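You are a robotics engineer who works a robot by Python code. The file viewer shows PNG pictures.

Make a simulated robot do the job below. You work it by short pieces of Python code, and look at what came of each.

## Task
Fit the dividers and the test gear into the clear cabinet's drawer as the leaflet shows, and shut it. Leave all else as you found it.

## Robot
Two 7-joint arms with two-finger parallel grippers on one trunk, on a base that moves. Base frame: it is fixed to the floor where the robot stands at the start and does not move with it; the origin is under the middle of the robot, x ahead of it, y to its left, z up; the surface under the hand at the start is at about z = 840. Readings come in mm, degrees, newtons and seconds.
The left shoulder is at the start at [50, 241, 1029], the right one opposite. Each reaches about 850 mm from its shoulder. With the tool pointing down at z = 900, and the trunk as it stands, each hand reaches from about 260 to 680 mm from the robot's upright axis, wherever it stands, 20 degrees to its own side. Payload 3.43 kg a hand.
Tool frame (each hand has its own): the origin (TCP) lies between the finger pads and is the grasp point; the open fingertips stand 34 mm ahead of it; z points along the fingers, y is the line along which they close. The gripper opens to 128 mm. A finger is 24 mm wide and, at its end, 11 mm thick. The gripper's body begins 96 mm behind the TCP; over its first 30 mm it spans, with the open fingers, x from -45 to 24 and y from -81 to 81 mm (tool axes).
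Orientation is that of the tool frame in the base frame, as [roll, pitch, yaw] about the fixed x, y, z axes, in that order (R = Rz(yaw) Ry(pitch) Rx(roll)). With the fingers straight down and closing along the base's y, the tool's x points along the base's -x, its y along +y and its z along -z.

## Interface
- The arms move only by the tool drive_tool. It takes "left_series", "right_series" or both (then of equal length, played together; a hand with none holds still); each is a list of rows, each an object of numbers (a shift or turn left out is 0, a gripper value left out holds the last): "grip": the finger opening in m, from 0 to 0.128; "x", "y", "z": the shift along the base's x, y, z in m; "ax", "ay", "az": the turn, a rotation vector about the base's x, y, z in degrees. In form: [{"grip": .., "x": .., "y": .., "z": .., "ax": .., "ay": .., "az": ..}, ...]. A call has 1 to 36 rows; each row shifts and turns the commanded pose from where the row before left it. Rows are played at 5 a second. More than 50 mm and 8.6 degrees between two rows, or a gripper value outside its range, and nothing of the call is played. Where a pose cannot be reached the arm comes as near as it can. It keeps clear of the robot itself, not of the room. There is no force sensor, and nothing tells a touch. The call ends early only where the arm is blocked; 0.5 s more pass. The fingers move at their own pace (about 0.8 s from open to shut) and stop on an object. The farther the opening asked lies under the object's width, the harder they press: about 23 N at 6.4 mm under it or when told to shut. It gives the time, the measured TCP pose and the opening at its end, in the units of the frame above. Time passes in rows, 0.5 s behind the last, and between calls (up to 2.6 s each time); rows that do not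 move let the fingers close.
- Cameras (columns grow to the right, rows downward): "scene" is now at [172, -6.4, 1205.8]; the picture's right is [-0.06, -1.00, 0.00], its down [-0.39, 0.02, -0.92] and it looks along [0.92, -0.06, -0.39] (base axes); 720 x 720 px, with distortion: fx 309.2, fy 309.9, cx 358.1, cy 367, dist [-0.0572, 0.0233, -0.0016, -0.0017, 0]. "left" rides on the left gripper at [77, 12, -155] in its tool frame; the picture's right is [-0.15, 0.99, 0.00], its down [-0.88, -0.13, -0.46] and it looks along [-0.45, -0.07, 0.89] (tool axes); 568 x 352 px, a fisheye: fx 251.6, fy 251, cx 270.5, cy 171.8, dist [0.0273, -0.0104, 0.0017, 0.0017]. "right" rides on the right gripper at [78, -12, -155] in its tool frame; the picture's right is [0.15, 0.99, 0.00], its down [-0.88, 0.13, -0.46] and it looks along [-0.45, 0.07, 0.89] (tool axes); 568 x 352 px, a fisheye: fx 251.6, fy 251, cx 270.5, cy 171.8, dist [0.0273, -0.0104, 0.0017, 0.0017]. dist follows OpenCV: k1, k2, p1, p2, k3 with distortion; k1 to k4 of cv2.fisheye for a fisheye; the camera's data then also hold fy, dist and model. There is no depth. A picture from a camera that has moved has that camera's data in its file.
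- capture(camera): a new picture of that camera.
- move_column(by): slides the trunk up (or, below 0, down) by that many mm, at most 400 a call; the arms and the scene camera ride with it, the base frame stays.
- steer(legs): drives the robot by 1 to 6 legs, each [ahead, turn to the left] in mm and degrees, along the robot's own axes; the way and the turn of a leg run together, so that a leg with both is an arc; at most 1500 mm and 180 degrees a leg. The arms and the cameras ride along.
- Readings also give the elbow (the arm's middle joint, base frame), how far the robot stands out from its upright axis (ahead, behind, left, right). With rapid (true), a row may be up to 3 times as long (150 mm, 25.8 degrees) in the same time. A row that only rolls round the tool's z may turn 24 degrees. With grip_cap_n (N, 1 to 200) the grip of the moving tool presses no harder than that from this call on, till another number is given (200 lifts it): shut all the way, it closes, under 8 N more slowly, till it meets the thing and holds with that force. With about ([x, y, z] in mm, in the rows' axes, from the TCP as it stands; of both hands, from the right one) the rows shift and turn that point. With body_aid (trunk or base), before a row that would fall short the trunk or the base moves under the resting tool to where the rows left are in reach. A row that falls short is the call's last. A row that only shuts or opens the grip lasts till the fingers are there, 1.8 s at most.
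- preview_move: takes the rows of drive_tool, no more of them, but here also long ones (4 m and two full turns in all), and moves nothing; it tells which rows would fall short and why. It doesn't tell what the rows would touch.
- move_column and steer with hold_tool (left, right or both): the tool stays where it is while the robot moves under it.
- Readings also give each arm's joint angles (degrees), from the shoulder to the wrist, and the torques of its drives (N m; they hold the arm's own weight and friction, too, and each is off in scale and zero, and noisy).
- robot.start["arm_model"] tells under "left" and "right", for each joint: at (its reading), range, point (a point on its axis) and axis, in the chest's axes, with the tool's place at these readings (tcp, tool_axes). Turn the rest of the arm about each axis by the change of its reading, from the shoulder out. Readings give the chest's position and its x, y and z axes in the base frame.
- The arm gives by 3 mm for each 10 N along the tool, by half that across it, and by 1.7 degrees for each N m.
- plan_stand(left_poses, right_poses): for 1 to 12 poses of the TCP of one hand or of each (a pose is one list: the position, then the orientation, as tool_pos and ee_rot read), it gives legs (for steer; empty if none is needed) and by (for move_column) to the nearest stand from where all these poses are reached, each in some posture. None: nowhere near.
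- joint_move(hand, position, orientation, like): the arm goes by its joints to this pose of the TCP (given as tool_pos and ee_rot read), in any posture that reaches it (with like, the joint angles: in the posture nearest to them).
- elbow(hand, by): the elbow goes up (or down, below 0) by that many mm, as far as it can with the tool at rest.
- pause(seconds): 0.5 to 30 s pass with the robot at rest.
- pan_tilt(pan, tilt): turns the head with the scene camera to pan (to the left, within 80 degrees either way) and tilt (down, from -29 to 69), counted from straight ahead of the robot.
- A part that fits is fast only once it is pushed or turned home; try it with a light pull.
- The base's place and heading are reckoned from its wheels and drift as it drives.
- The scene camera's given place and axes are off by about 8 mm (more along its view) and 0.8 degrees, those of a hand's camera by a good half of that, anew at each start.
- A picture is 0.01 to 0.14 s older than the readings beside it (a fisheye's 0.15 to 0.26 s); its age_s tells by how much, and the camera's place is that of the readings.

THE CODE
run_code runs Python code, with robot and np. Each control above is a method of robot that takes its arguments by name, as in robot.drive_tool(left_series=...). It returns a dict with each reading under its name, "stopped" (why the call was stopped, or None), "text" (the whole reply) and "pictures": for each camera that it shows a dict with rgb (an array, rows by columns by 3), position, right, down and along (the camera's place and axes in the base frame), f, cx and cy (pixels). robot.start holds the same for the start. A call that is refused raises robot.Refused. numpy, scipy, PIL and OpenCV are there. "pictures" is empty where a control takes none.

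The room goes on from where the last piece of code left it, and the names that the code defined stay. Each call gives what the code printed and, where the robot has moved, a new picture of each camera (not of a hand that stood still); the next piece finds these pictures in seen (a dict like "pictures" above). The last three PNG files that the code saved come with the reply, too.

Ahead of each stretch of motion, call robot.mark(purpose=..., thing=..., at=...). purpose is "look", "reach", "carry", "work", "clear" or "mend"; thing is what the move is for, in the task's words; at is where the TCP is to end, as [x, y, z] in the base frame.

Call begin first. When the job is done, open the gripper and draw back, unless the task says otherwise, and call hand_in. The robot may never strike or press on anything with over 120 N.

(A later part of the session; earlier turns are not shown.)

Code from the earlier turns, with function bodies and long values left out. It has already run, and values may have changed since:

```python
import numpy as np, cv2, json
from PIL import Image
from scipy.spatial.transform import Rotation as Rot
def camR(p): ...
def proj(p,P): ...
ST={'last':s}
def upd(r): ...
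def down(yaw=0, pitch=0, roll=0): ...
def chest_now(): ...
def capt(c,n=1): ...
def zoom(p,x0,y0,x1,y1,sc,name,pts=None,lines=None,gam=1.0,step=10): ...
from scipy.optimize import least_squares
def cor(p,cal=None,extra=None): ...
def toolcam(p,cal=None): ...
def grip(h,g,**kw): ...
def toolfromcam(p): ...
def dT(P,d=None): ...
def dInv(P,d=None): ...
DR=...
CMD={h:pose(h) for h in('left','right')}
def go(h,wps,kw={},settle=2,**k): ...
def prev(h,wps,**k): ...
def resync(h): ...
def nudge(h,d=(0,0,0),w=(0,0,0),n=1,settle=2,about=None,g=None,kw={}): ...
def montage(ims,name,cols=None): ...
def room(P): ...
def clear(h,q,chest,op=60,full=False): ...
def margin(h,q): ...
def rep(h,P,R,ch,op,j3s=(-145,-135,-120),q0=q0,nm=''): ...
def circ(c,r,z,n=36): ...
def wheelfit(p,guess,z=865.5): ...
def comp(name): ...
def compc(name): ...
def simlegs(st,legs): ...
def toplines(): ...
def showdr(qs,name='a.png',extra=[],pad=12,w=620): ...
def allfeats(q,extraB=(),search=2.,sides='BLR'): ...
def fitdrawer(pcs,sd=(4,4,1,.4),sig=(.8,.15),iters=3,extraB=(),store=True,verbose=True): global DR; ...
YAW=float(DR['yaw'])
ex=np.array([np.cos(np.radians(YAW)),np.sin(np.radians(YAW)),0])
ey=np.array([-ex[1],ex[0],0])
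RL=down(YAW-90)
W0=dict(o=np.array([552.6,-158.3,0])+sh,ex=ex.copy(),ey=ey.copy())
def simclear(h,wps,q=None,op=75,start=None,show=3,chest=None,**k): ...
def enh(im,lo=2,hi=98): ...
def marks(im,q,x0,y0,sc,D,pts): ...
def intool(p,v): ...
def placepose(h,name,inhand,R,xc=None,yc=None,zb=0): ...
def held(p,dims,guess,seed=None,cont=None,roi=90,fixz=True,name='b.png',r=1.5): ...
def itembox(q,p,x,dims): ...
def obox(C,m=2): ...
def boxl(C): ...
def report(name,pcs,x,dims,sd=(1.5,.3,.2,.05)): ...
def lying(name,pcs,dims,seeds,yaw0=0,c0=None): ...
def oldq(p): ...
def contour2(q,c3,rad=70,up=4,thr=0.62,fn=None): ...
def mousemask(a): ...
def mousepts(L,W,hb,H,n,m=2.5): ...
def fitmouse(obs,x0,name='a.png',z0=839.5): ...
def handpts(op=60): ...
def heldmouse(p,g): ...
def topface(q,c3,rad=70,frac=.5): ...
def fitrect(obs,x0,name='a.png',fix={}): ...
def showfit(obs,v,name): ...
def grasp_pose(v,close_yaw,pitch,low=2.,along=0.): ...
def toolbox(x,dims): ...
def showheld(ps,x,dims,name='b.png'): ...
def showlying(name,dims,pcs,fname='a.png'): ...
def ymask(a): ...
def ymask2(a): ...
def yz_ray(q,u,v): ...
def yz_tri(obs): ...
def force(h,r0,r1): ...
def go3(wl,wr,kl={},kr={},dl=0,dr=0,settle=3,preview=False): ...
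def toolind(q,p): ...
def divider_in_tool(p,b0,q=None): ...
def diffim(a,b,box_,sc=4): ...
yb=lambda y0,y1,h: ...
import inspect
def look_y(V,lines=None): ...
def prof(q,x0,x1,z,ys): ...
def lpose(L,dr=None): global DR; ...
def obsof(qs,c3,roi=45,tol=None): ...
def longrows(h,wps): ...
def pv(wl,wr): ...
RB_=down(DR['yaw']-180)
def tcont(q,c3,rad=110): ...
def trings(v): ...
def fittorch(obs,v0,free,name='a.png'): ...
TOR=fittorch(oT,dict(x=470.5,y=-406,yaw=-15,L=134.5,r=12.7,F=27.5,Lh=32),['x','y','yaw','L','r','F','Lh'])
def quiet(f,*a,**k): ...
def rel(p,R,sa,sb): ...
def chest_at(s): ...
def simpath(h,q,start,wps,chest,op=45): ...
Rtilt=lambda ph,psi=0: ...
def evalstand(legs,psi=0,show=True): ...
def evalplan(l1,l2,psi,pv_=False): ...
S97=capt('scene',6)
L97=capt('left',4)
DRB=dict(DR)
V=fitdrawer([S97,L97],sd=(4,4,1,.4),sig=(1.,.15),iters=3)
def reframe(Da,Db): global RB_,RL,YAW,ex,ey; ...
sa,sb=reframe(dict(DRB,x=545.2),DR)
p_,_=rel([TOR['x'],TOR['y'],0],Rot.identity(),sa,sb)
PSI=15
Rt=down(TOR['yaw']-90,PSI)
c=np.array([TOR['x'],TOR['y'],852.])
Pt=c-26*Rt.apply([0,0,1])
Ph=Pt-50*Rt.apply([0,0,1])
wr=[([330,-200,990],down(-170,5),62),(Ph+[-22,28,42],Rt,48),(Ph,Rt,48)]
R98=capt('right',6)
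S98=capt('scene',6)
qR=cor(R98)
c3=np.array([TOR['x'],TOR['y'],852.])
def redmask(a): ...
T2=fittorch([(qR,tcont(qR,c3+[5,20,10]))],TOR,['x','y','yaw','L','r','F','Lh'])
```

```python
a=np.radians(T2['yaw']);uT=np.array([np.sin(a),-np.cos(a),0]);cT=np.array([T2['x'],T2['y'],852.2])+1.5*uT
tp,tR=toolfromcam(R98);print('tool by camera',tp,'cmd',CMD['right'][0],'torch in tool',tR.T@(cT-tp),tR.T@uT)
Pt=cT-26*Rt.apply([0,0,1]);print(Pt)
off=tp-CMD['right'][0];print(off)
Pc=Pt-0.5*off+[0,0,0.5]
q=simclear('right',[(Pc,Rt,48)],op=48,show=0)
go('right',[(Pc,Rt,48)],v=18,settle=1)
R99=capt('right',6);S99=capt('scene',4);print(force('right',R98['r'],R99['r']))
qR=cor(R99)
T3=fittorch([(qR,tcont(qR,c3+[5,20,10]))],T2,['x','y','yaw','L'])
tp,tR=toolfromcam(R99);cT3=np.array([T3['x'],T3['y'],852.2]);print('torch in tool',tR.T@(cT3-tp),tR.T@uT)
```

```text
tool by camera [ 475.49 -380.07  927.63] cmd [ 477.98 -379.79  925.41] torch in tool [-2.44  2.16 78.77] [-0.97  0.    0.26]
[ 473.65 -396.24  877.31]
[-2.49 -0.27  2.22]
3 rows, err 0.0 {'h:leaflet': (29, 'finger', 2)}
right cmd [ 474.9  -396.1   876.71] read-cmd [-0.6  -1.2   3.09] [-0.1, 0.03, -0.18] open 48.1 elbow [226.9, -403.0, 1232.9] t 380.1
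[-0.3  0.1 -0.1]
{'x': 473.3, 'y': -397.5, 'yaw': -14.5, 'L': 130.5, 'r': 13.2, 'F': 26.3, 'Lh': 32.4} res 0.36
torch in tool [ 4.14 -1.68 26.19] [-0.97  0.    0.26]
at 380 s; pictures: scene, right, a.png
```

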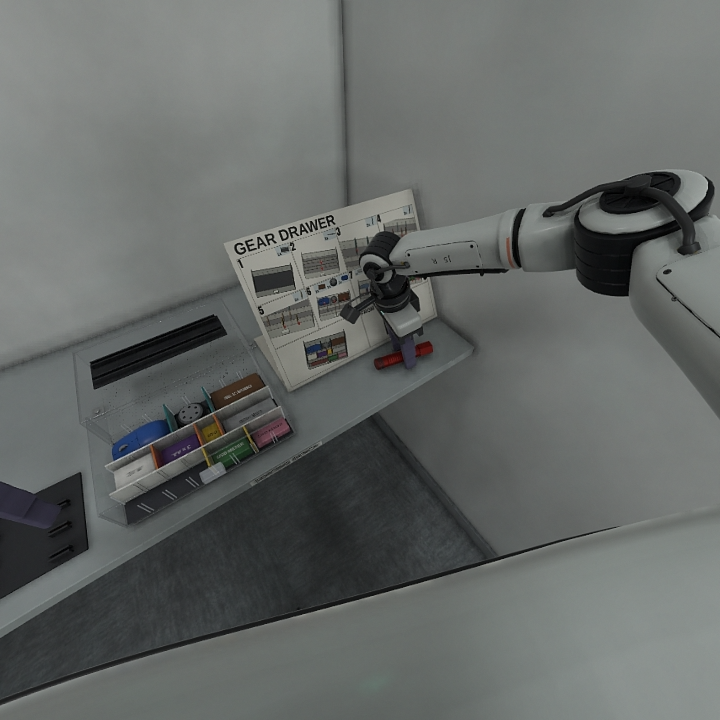

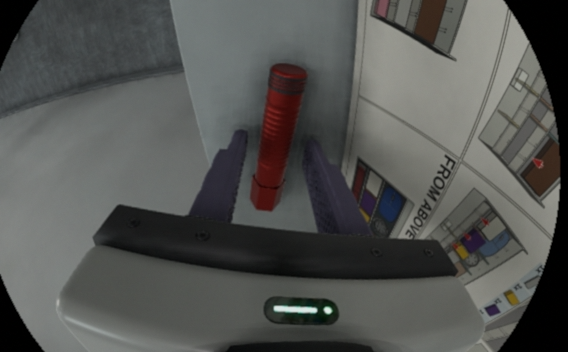

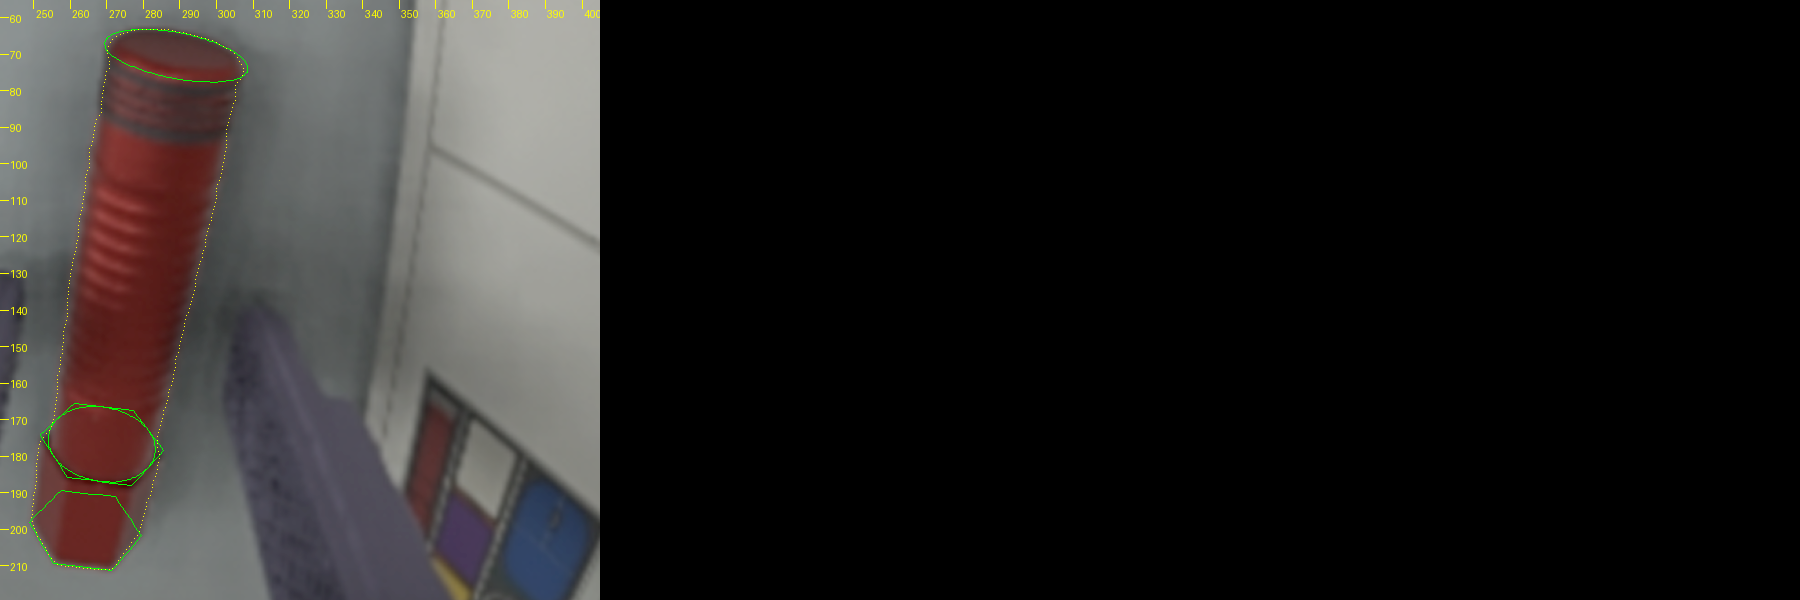

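```python
R99=capt('right',8)
def edge_cont(q,v,n=7):
    # points of steepest colour change across the model's outline
    Rg_=trings(v);m=np.zeros((q['rgb'].shape[0]*4,q['rgb'].shape[1]*4),np.uint8)
    for P in(np.r_[Rg_[0],Rg_[1]],np.r_[Rg_[2],Rg_[3]]): cv2.fillConvexPoly(m,cv2.convexHull(np.round((proj(q,P)+.5)*4-.5).astype(np.int32)),1)
    c=max(cv2.findContours(m,cv2.RETR_EXTERNAL,cv2.CHAIN_APPROX_NONE)[0],key=len)[:,0].astype(float);c=(c+.5)/4-.5
    t=np.roll(c,-6,0)-np.roll(c,6,0);t/=np.linalg.norm(t,axis=1)[:,None];nn=np.c_[-t[:,1],t[:,0]];c,nn=c[::6],nn[::6]
    a=q['rgb'].astype(np.float32);g=a[...,1]*.7+a[...,2]*.3;s=np.arange(-3.5,3.51,.25)
    P=(c[:,None]+s[None,:,None]*nn[:,None]).astype(np.float32);pr=cv2.remap(g,P[...,0],P[...,1],cv2.INTER_CUBIC);d=np.abs(pr[:,4:]-pr[:,:-4]);k=d.argmax(1);ok=(d.max(1)>3)&(k>0)&(k<d.shape[1]-1)
    return (c+s[k+2][:,None]*nn)[ok]
q98=cor(R98);q99=cor(R99)
Tj=dict(T2,z0=839.5)
for it in range(2):
    oT=[(q98,edge_cont(q98,Tj)),(q99,edge_cont(q99,dict(Tj,x=473,y=-399) if it==0 else Tj))]
    Tj=fittorch(oT,Tj,['x','y','yaw','L','r','F','Lh','z0'])
for q,c in oT: fittorch([(q,c)],dict(Tj,z0=839.5),['x','y','yaw','L','r','F','Lh'],name='b.png')
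print(toolfromcam(R99)[0],R99['r']['right_tool_pos'],R98['r']['right_tool_pos'],R99['r']['chest position'],R98['r']['chest position'])
```

```text
{'x': 470.2, 'y': -418.4, 'yaw': -14.3, 'L': 154.2, 'r': 14.2, 'F': 29.6, 'Lh': 36.8, 'z0': 809.6} res 0.28
{'x': 470.2, 'y': -418.4, 'yaw': -14.3, 'L': 154.1, 'r': 14.2, 'F': 29.6, 'Lh': 35.2, 'z0': 809.7} res 0.28
{'x': 472.2, 'y': -400.9, 'yaw': -14.3, 'L': 134.6, 'r': 12.5, 'F': 26.0, 'Lh': 32.2, 'z0': 839.5} res 0.20
{'x': 473.1, 'y': -397.6, 'yaw': -14.3, 'L': 131.6, 'r': 12.1, 'F': 25.3, 'Lh': 28.9, 'z0': 839.5} res 0.25
[ 475.58 -395.25  878.57] [474.3, -397.3, 879.8] [476.2, -380.9, 928.1] [42.6, 38.1, 1231.8] [42.6, 38.1, 1231.8]
at 380 s; pictures: a.png, b.png
```

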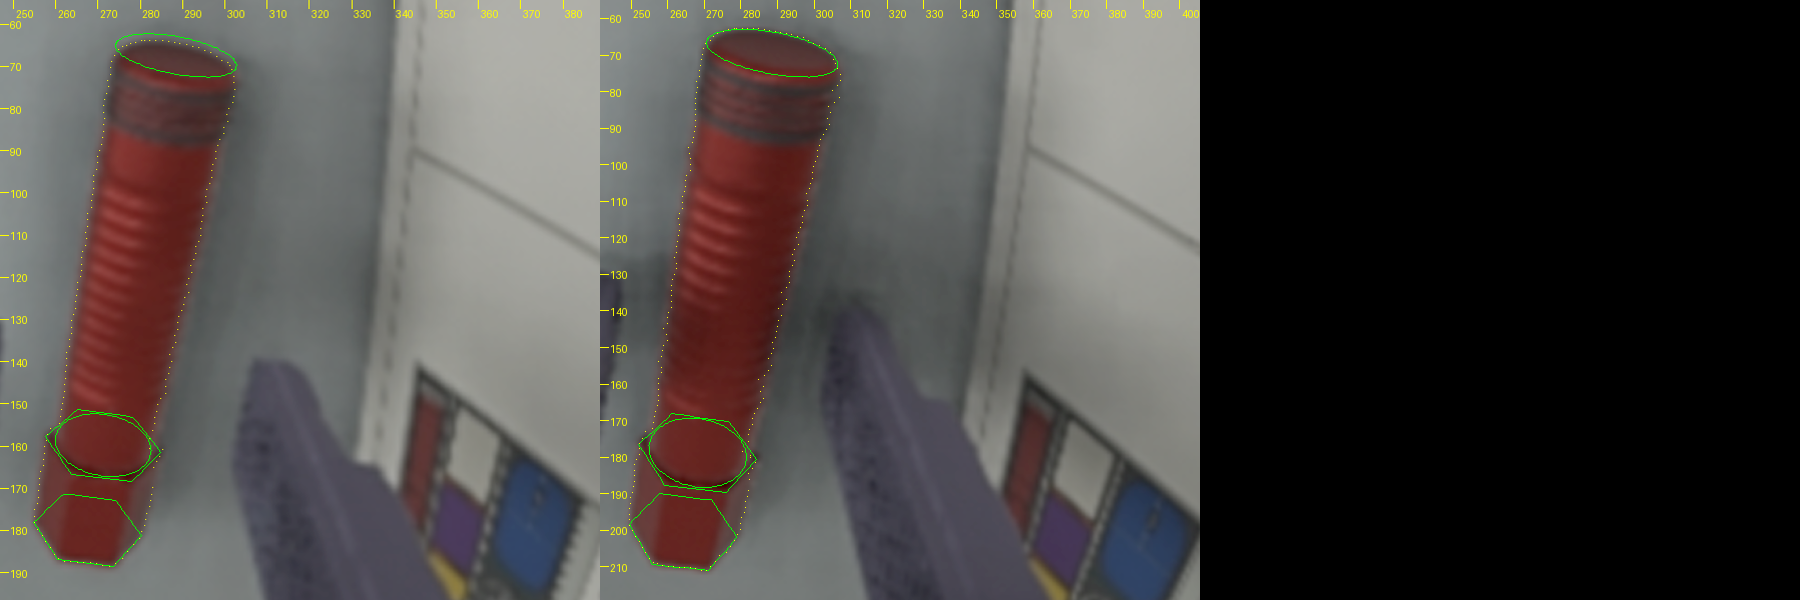

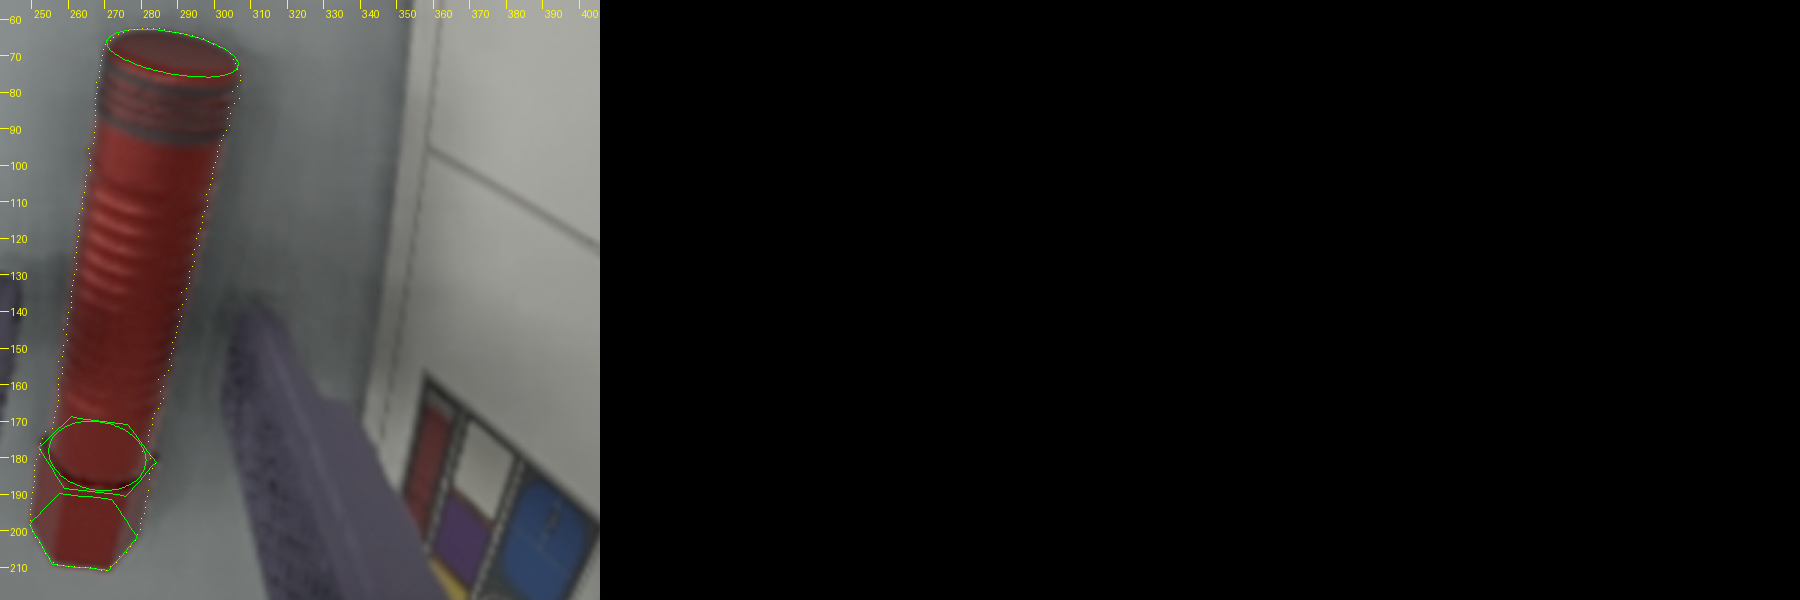

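```python
S99=capt('scene',12)
qS=fitdrawer([S99],sd=(1,1,.3,.1),sig=(1.,.15),store=False)[0]
def fingerlines(t,R,op):
    L=[]
    for s in(-1,1):
        for o in(op/2,op/2+11): L.append((np.array([[-12,s*o,5],[-12,s*o,34],[12,s*o,34],[12,s*o,5]])@R.T+t,(255,255,0)))
    return L
tp,tR=toolfromcam(R99)
u,v=proj(qS,np.array([472,-400,860.]))[0]
montage([zoom(qS,u-36,v-26,u+36,v+24,12,None,gam=.6),zoom(qS,u-36,v-26,u+36,v+24,12,None,gam=.6,lines=trings(dict(T2,r=12.5,F=26))+fingerlines(tp,tR,48.1))],'a.png',2)
```

```text
drawer [546.04, 31.36, 849.43, -2.72] shift [0.28, -0.14, -0.08, 0.03]
   scene 68 0.35 [-0.27, 0.15, 0.85, 0.01, -0.05, -0.04]
at 380 s; pictures: a.png
```

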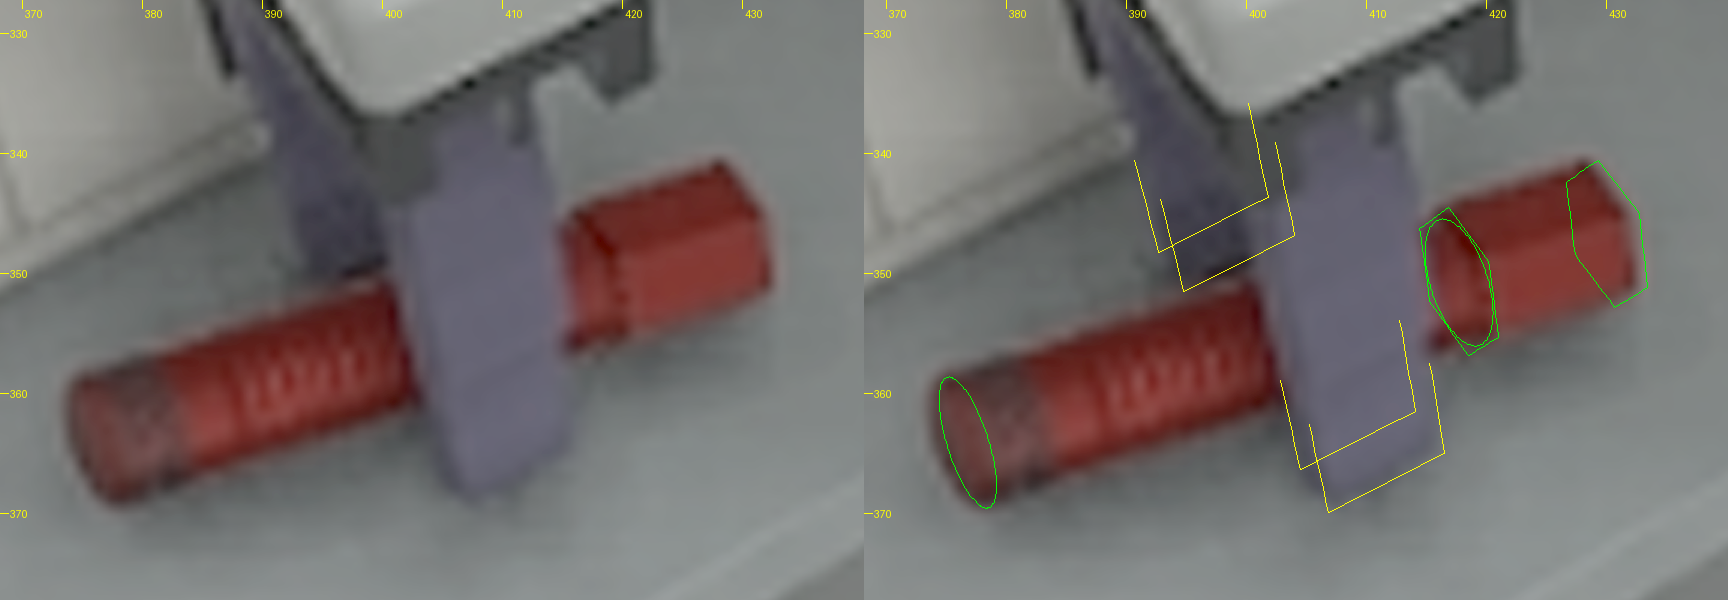

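```python
r=nudge('right',[-1.0,0.3,-3.0],n=1,settle=1)
print(force('right',R99['r'],r))
r=grip('right',0)
R100=capt('right',8);S100=capt('scene',6);print(force('right',R99['r'],R100['r']))
q100=cor(R100);c=edge_cont(q100,dict(T2,x=473,y=-398,r=12.3,F=25.6,L=132.5))
T4=fittorch([(q100,c)],dict(T2,x=473,y=-398,r=12.3,F=25.6,L=132.5),['x','y','yaw','L'])
tp,tR=toolfromcam(R100);print(tp,'torch in tool',tR.T@(np.array([T4['x'],T4['y'],852.2])-tp))
```

```text
right cmd [ 473.9  -395.8   873.71] read-cmd [-0.1   0.2   2.99] [-0.02, -0.09, -0.16] open 48.1 elbow [225.0, -399.5, 1230.3] t 380.6
[-0.2 -0.1  0.6]
right opening 24.8 [474.9, -396.3, 875.9] None
[0.1 0.6 0.5]
{'x': 472.9, 'y': -401.0, 'yaw': -14.1, 'L': 135.1, 'r': 12.3, 'F': 25.6, 'Lh': 32.4} res 0.41
[ 474.28 -396.1   876.84] torch in tool [ 1.44 -0.19 25.13]
at 382 s; pictures: scene, right, a.png
```

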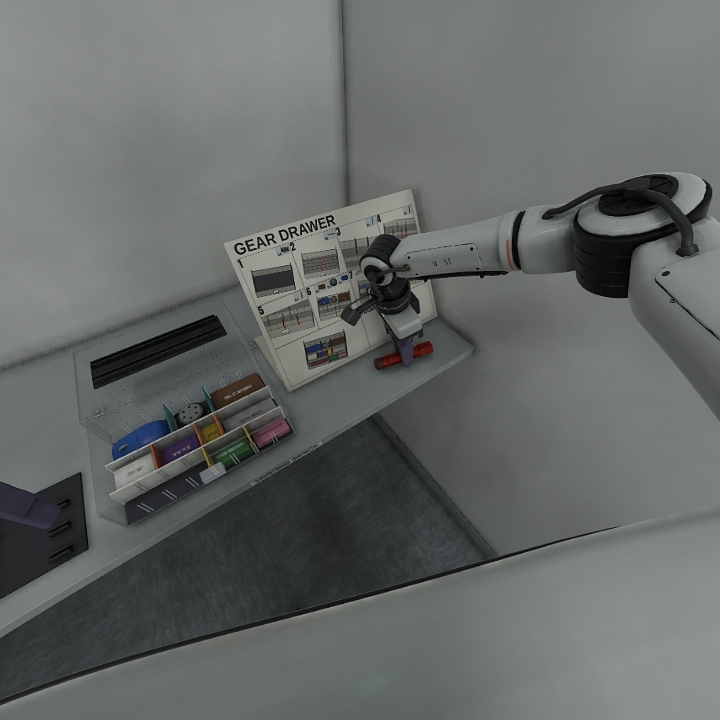

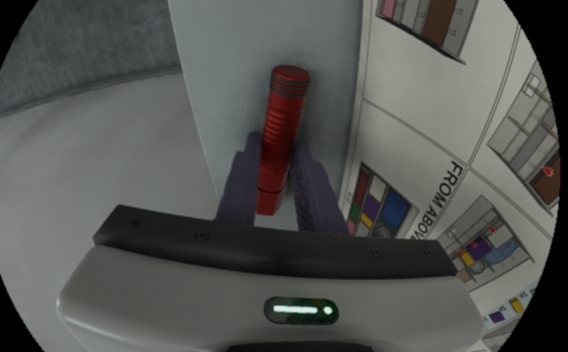

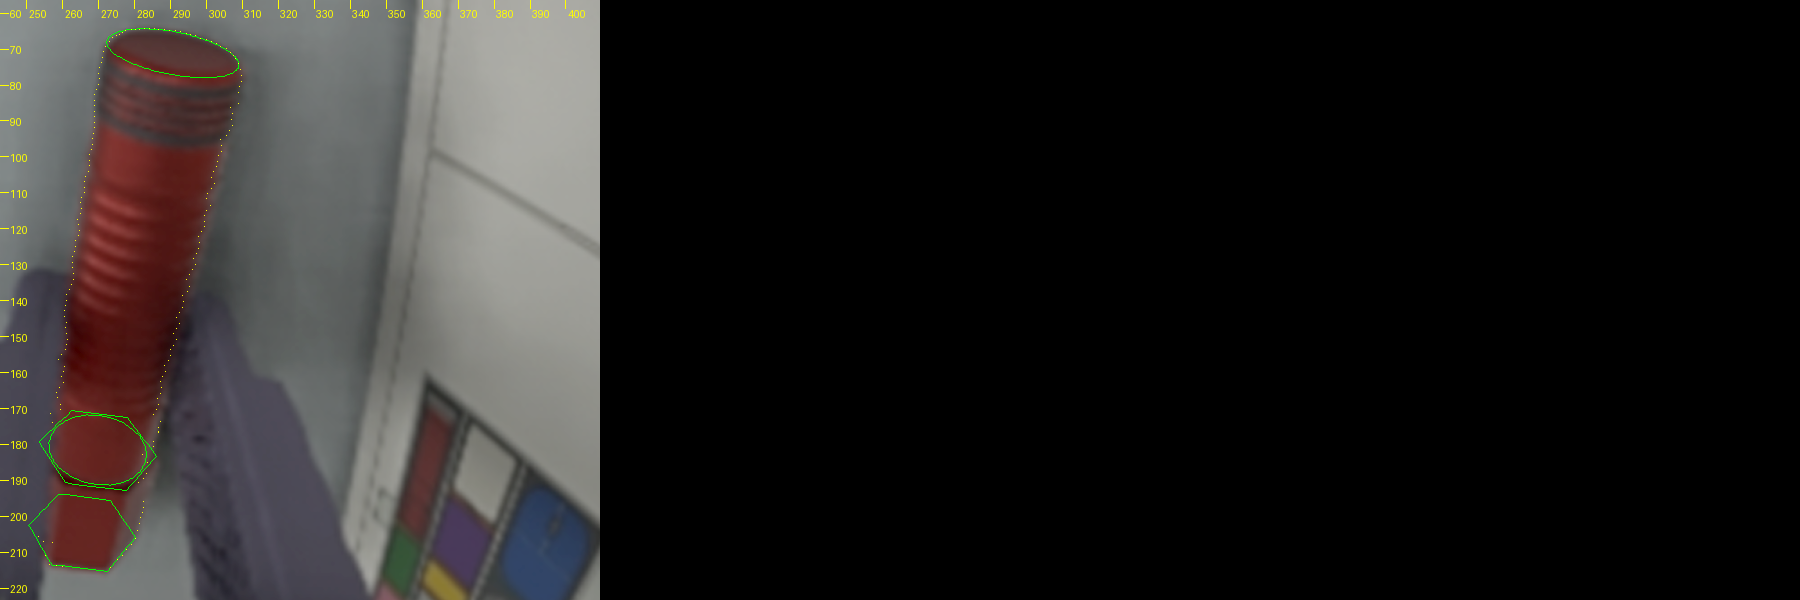

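```python
qt=toolcam(R99)
def onplane(q,uv,xp):
    f=lambda yz:(proj(q,np.array([xp,yz[0],yz[1]]))[0]-uv);return least_squares(f,[30,20.]).x
prof_=[(24+11,34),(24+11,16),(24+20,-2),(24+21,-30),(24+22,-60)]
ln=[np.array([[12,s*y,z] for y,z in prof_]) for s in(-1,1)]+[np.array([[12,s*24,34],[12,s*24,-60]]) for s in(-1,1)]
montage([zoom(qt,180,115,380,245,5,None,gam=.6),zoom(qt,180,115,380,245,5,None,gam=.6,lines=ln)],'a.png',1)
for uv in[(316,141),(321,153),(326,164),(336,166),(350,190),(365,222),(236,131),(228,148),(221,151),(208,178),(192,212)]: print(uv,onplane(qt,np.array(uv,float),12))
```

```text
(316, 141) [32.3  33.12]
(321, 153) [31.81  7.73]
(326, 164) [ 31.82 -10.96]
(336, 166) [ 38.84 -11.8 ]
(350, 190) [ 40.08 -42.48]
(365, 222) [ 39.62 -71.92]
(236, 131) [-33.78  28.87]
(228, 148) [-34.64  -7.35]
(221, 151) [-38.26 -13.7 ]
(208, 178) [-38.82 -49.67]
(192, 212) [-39.42 -79.28]
at 382 s; pictures: a.png
```

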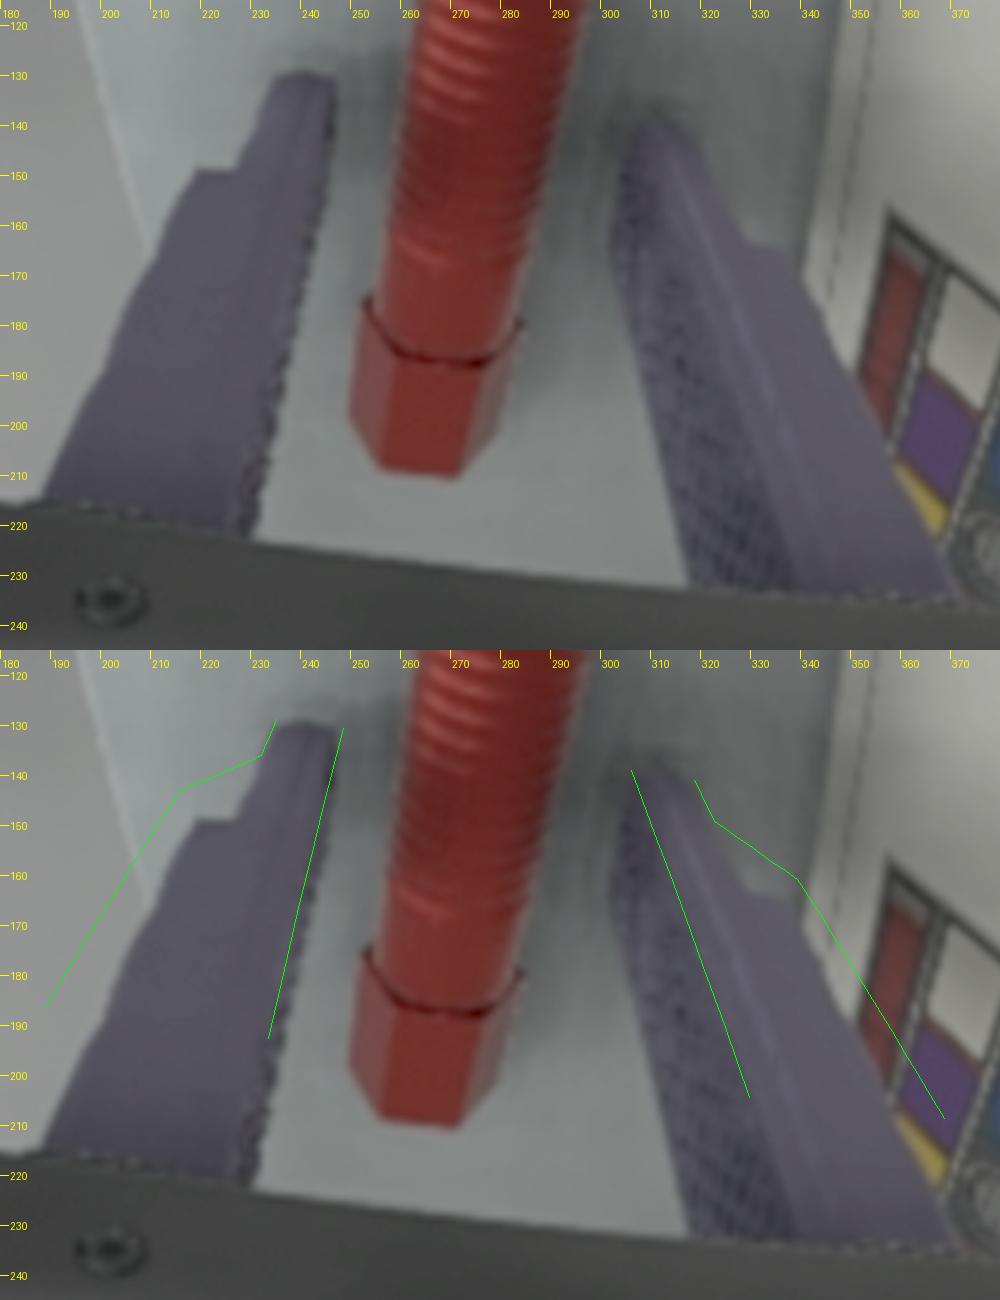

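```python
tp,tR=toolfromcam(R100);a=np.radians(T4['yaw']);uT=np.array([np.sin(a),-np.cos(a),0])
TIN=[ (P-tp)@tR for P in trings(dict(T4,L=134.6))];cIN=tR.T@(np.array([T4['x'],T4['y'],852.2])-tp);uIN=tR.T@uT;print(cIN,uIN)
st0=tuple(ST['last']['robot x, y, heading']);ch0=chest_now();leg2=[[140,37]]
s2=simlegs(st0,leg2)
Rq=down(YAW-90,PSI);Pq=dT([-58.5,73.25,53.7])[0]-Rq.apply(cIN);print(Pq)
Pcar,Rcar=rel(Pq+[0,0,85],Rq,s2,st0);print(Pcar)
p0=CMD['right'][0]
wr=[(p0+[0,6,45],Rt,None),(p0+[-25,60,115],Rt,None),(Pcar,Rcar,None)]
q=simclear('right',wr,op=25,show=3,v=30);prev('right',wr,v=30)
worst={}
ql=np.array(ST['last']['left_joint angles'],float)
for f in np.linspace(0,1,9):
    sm=quiet(simlegs,st0,[[leg2[0][0]*f,leg2[0][1]*f]])
    for kk,v in clear('right',q,chest_at(sm),30,True).items():
        if kk not in worst or v[0]<worst[kk][0]: worst[kk]=(round(v[0]),str(v[1]))
    print(np.round(rel(Pcar,Rcar,st0,sm)[0]),np.round(rel(*CMD['left'],st0,sm)[0]))
print(worst)
```

```text
[ 1.44 -0.19 25.13] [-0.97  0.01  0.26]
[182.5  22.4  12.6]
[491.29 112.59 927.86]
[ 346.55  -77.3  1012.86]
   0 [ 474 -394  888] [  93   19 -120   67  -88   74  -52] el [ 224 -404 1238] err 0.0
   3 [ 459 -358  960] [ 102   21 -118   78  -85   80  -46] el [ 212 -410 1285] err 0.0
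   6 [ 431 -291  993] [ 107   19 -115   89  -81   84  -31] el [ 216 -398 1310] err 0.0
   9 [ 400 -212 1000] [ 108   12 -112   95  -76   86  -11] el [ 234 -369 1320] err 0.0
   12 [ 369 -133 1008] [ 109    4 -109   98  -71   86    7] el [ 255 -328 1327] err 0.0
   15 [ 347  -77 1013] [ 110   -3 -106   97  -67   86   18] el [ 268 -292 1331] err 0.0
16 rows, err 0.0 {'h:leaflet': (43, 'finger', 0)}
16 every row is in reach
[ 347.  -77. 1013.] [ 488.  236. 1005.]
[ 371.  -59. 1013.] [ 487.  264. 1005.]
[ 394.  -39. 1013.] [ 483.  293. 1005.]
[ 415.  -18. 1013.] [ 477.  320. 1005.]
[ 434.    6. 1013.] [ 469.  348. 1005.]
[ 452.   31. 1013.] [ 459.  374. 1005.]
[ 467.   57. 1013.] [ 446.  400. 1005.]
[ 480.   84. 1013.] [ 432.  424. 1005.]
[ 491.  113. 1013.] [ 416.  448. 1005.]
{('arm', 'rwall'): (191, 'elbow'), ('hand', 'rwall'): (424, 'body'), ('arm', 'bwall'): (355, 'elbow'), ('hand', 'bwall'): (436, 'body'), ('arm', 'leaflet'): (205, 'elbow'), ('hand', 'leaflet'): (203, 'finger'), ('arm', 'cab'): (255, 'wrist'), ('hand', 'cab'): (130, 'finger')}
at 382 s; pictures: scene
```

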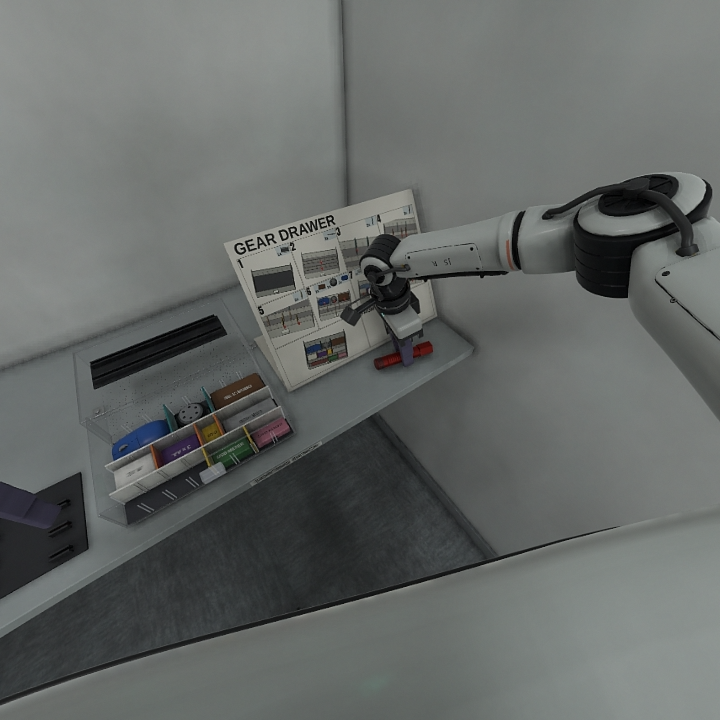

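```python
Pcar=np.array([445.,-200,1005]);Rcar=down(YAW-90-22,PSI)
wr=[(p0+[0,8,50],Rt,None),(p0+[-12,70,118],Rt,None),(Pcar,Rcar,None)]
q=simclear('right',wr,op=25,show=0,v=28)
worst={}
for f in np.linspace(0,1,9):
    sm=quiet(simlegs,st0,[[leg2[0][0]*f,leg2[0][1]*f]])
    for kk,v in clear('right',q,chest_at(sm),30,True).items():
        if kk not in worst or v[0]<worst[kk][0]: worst[kk]=(round(v[0]),str(v[1]))
    print(np.round(rel(Pcar,Rcar,st0,sm)[0]),end=' ')
print(worst)
robot.mark(purpose='carry',thing='torch',at=[float(v) for v in Pq])
go('right',wr,v=28,settle=0)
R101=capt('right',5)
def showt(ps,name='a.png'):
    ims=[zoom(toolcam(p_),220,55,350,225,4,None,gam=.7,lines=TIN) for p_ in ps];montage(ims,name,len(ims))
showt([R100,R101])
```

```text
11 rows, err 0.0 {'h:leaflet': (43, 'finger', 0)}
[ 445. -200. 1005.] [ 479. -174. 1005.] [ 511. -145. 1005.] [ 540. -113. 1005.] [ 567.  -79. 1005.] [ 591.  -43. 1005.] [ 611.   -6. 1005.] [ 629.   33. 1005.] [ 644.   74. 1005.] {('arm', 'rwall'): (144, 'elbow'), ('hand', 'rwall'): (319, 'body'), ('arm', 'bwall'): (308, 'wrist'), ('hand', 'bwall'): (279, 'body'), ('arm', 'leaflet'): (147, 'wrist'), ('hand', 'leaflet'): (59, 'finger'), ('arm', 'cab'): (206, 'wrist'), ('hand', 'cab'): (42, 'finger')}
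right cmd [ 445. -200. 1005.] read-cmd [0.3 0.2 5. ] [-0.18, 0.08, 0.15] open 24.8 elbow [253.3, -337.3, 1314.3] t 384.2
at 384 s; pictures: scene, right, a.png
```

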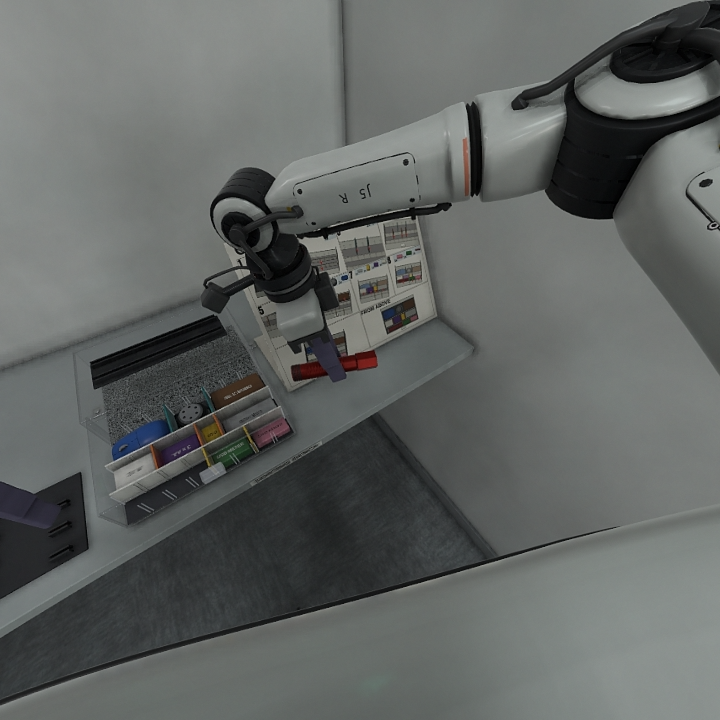

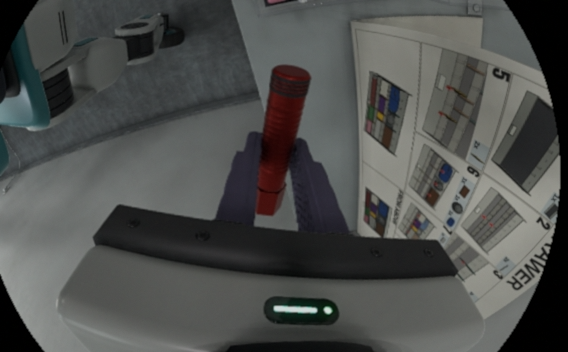

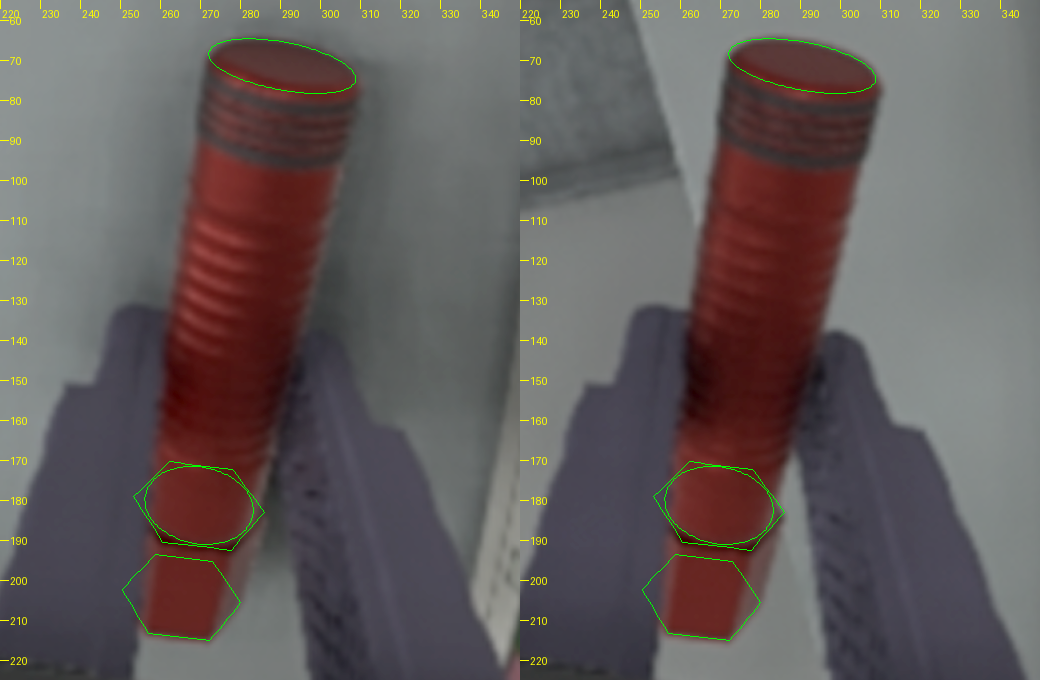

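```python
DRC=dict(DR)
r=upd(robot.steer(legs=leg2));print(r['stopped'],r['robot x, y, heading'],r['chest position'],r['right_tool_pos'],r['right_ee_rot'])
for h in('left','right'): resync(h)
S102=capt('scene',6);L102=capt('left',4);R102=capt('right',5)
V=fitdrawer([S102,L102,R102],sd=(10,10,2,1.),sig=(1.,.15),iters=5)
V=fitdrawer([S102,L102,R102],sd=(4,4,1,.4),sig=(1.,.15),iters=3)
showdr(V);showt([R101,R102],'b.png')
```

```text
None [178.4, 26.8, 12.1] [179.4, 24.3, 1233.2] [645.4, 73.2, 1007.1] [-180.0, 15.1, 102.1]
drawer [544.3, 27.15, 847.72, -3.22] shift [-1.26, -4.43, -1.79, -0.47]
   scene 69 0.61 [-0.02, -0.36, -1.64, -0.04, 0.12, 0.03]
   left 25 0.49 [0.38, -0.73, 0.33, -0.06, -0.07, 0.01]
   right 53 0.51 [-0.35, 1.14, 1.76, -0.07, 0.18, -0.05]
drawer [544.28, 27.1, 847.54, -3.23] shift [-0.02, -0.05, -0.18, -0.01]
   scene 69 0.59 [-0.01, -0.37, -1.74, -0.04, 0.13, 0.02]
   left 25 0.48 [0.37, -0.72, 0.28, -0.05, -0.07, 0.01]
   right 53 0.50 [-0.36, 1.09, 1.64, -0.06, 0.17, -0.06]
at 386 s; pictures: scene, right, left, a.png, b.png
```

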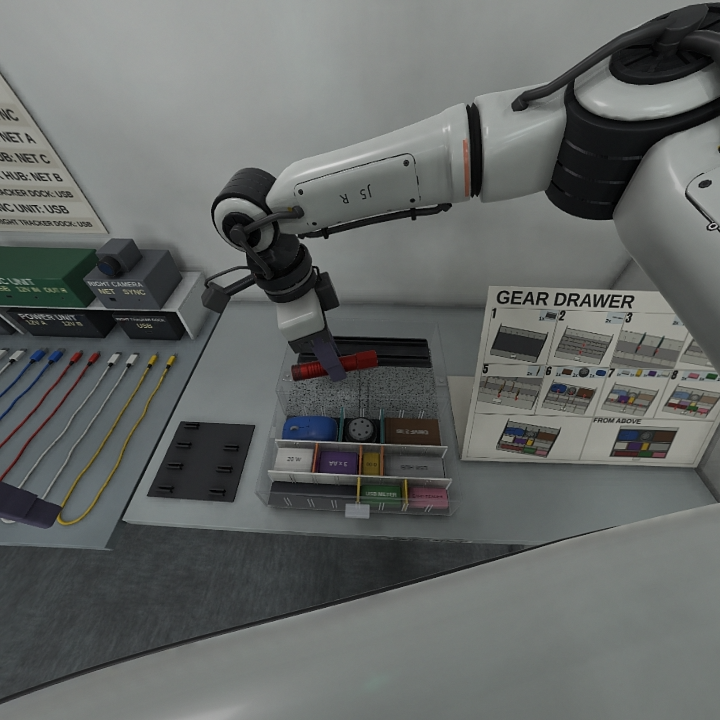

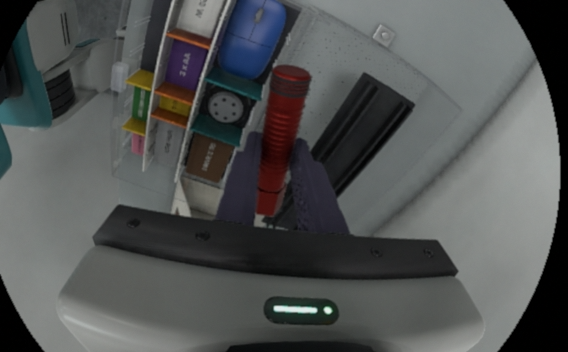

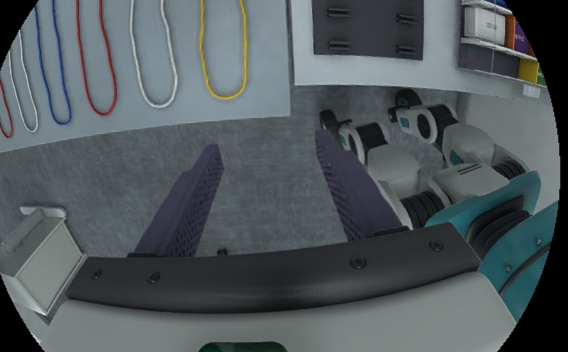

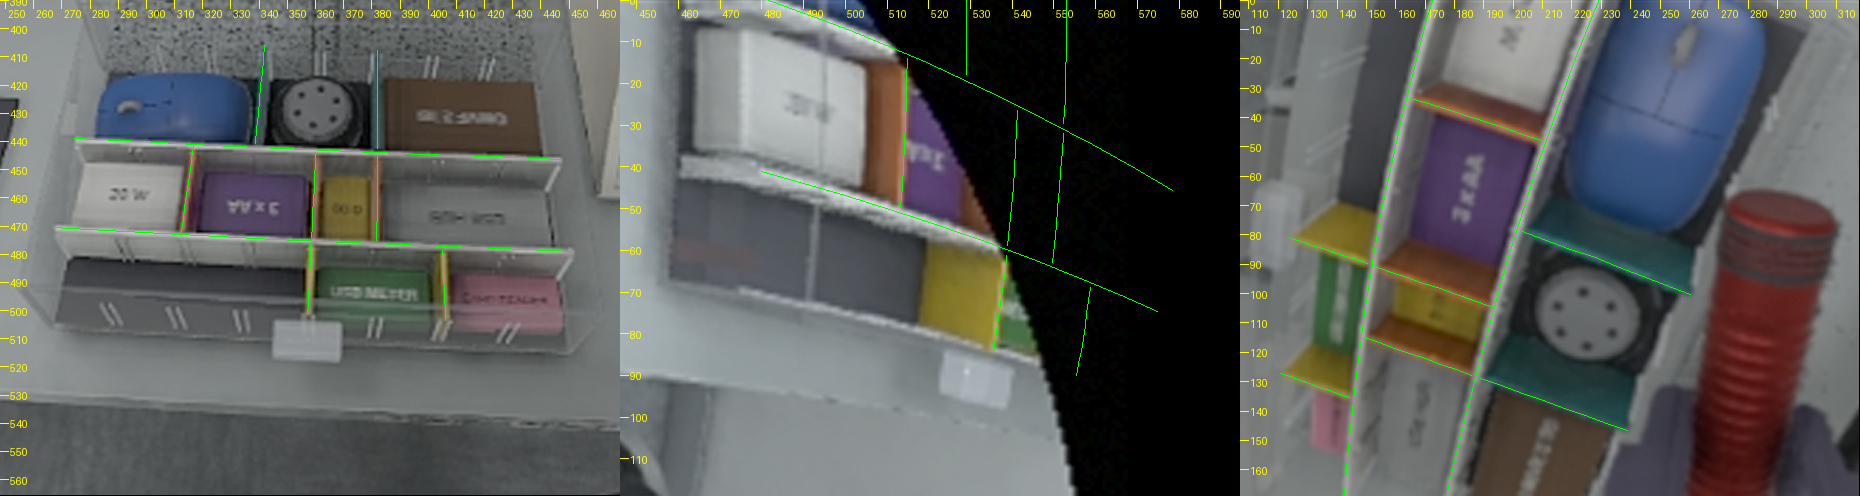

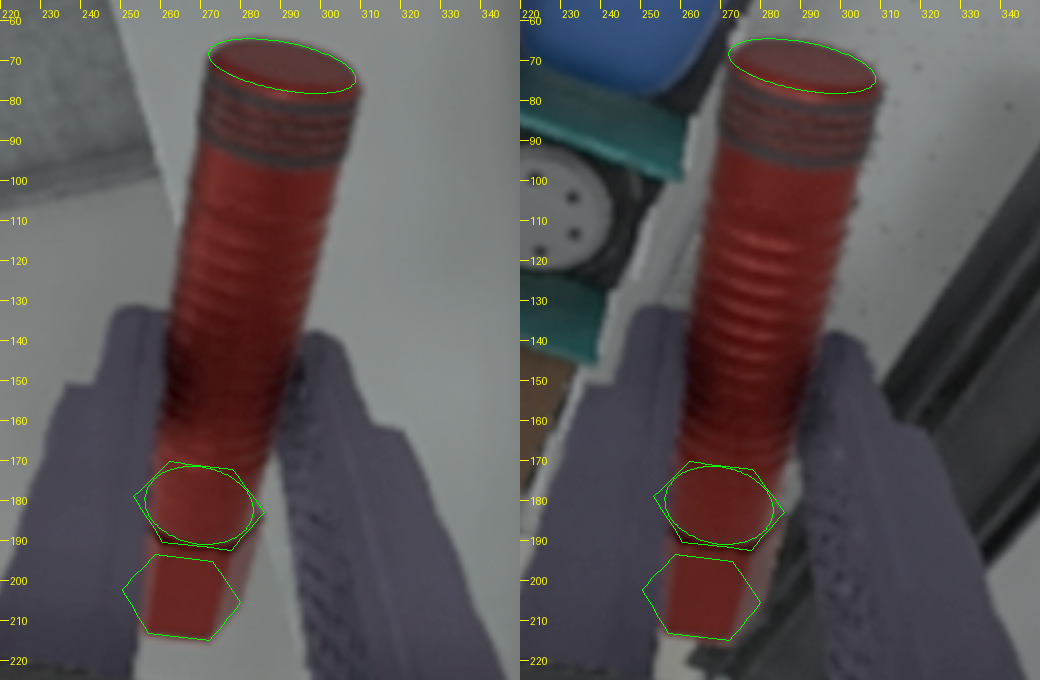

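```python
DR['z']=848.5
sa,sb=reframe(DRC,DR)
Rq=down(YAW-90-0.5,PSI);Pq=dT([-58.0,73.25,88])[0]-Rq.apply(cIN);print(Pq)
wr=[(Pq+[25,-6,32],Rq,None),(Pq,Rq,None)]
q=simclear('right',wr,op=25,show=0,v=28);prev('right',wr,v=28)
robot.mark(purpose='carry',thing='torch',at=[float(v) for v in Pq-[0,0,34]])
go('right',wr,v=28,settle=3)
def treport(pcs,sd=(1.5,.5,.5,.1)):
    def world(q,p):
        qt=toolcam(p);Rc=camR(q)@camR(qt).T;t=np.array(q['position'])-Rc@qt['position'];return t,Rc
    t,Rc=world(cor(pcs[0]),pcs[0]);Pn=np.concatenate(TIN)@Rc.T+t
    c=cIN@Rc.T+t;u=Rc@uIN;w=np.cross([0,0,1],u);z=np.cross(u,w)
    C=np.array([c+a*15*w+b*68*u+e*13*z for e in(-1,1) for a,b in((1,1),(1,-1),(-1,-1),(-1,1))])
    V=fitdrawer(pcs,sd=sd,sig=(1.,.15),extraB=[obox(C)]);t,Rc=world(V[0],pcs[0]);D=[dInv(P@Rc.T+t) for P in TIN];A=np.concatenate(D);o=pcs[0]['open']/2
    print('axis: tail',D[0][:-1].mean(0),'centre',dInv(cIN@Rc.T+t)[0],'head',D[3][:-1].mean(0))
    print('x %.1f..%.1f  gaps y: right %.1f left %.1f  low z %.1f'%(A[:,0].min(),A[:,0].max(),A[:,1].min()-1.5,145-A[:,1].max(),A[:,2].min()))
    for s in(-1,1): print(' fingertip',s,np.round(dInv(np.array([[a_,s*b_,34] for b_ in(o,o+11) for a_ in(-12,12)])@Rc.T+t),1).tolist())
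    fl=fingerlines(t,Rc,2*o);wl_=[(dT([[-82.8,145,z_],[-82.8,-20,z_]]),(0,255,255)) for z_ in(0,67)]+[(dT([[-82.8,145,z_],[-45,145,z_]]),(0,255,255)) for z_ in(0,67)]
    ims=[]
    for q in V:
        uv=proj(q,dT([[a,b,z_] for a in(-95,-30) for b in(-10,155) for z_ in(0,95)]));cc=(uv.min(0)+uv.max(0))/2;s=max(uv.max(0)-uv.min(0))/2
        ims.append(zoom(q,cc[0]-s,cc[1]-s,cc[0]+s,cc[1]+s,330/s,None,gam=.7,lines=toplines()+[(P@Rc.T+t,(255,255,0)) for P in TIN]+fl+wl_).resize((660,660)))
    montage(ims,'a.png',3);return V,D,t,Rc
R103=capt('right',6);S103=capt('scene',6);L103=capt('left',6)
V,D,t_,Rc_=treport([R103,S103,L103]);showt([R102,R103],'b.png')
```

```text
[491.02 108.59 961.15]
8 rows, err 0.0 {'h:cab': (41, 'finger', 1)}
8 every row is in reach
right cmd [491.02 108.59 961.15] read-cmd [ 1.38 -1.09  3.25] [-0.09, 0.2, 0.28] open 24.8 elbow [565.4, -101.8, 1299.4] t 388.7
drawer [544.31, 27.5, 848.76, -3.24] shift [0.0, 0.4, 0.26, -0.02]
   right 20 0.34 [-0.13, -0.72, 0.15, -0.12, 0.02, -0.07]
   scene 49 0.61 [-0.19, -0.24, -1.34, -0.04, 0.09, 0.04]
   left 13 0.68 [0.23, -0.64, 0.17, -0.08, -0.0, 0.04]
axis: tail [-58.85 138.58  90.35] centre [-58.3   71.29  90.9 ] head [-57.76   3.99  91.16]
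x -72.8..-43.0  gaps y: right 2.4 left 6.3  low z 78.0
 fingertip -1 [[-70.6, 56.1, 85.9], [-70.5, 79.2, 79.6], [-81.6, 56.1, 86.0], [-81.5, 79.3, 79.7]]
 fingertip 1 [[-45.8, 55.9, 85.8], [-45.7, 79.1, 79.5], [-34.8, 55.9, 85.8], [-34.7, 79.0, 79.5]]
at 389 s; pictures: scene, right, a.png, b.png
```

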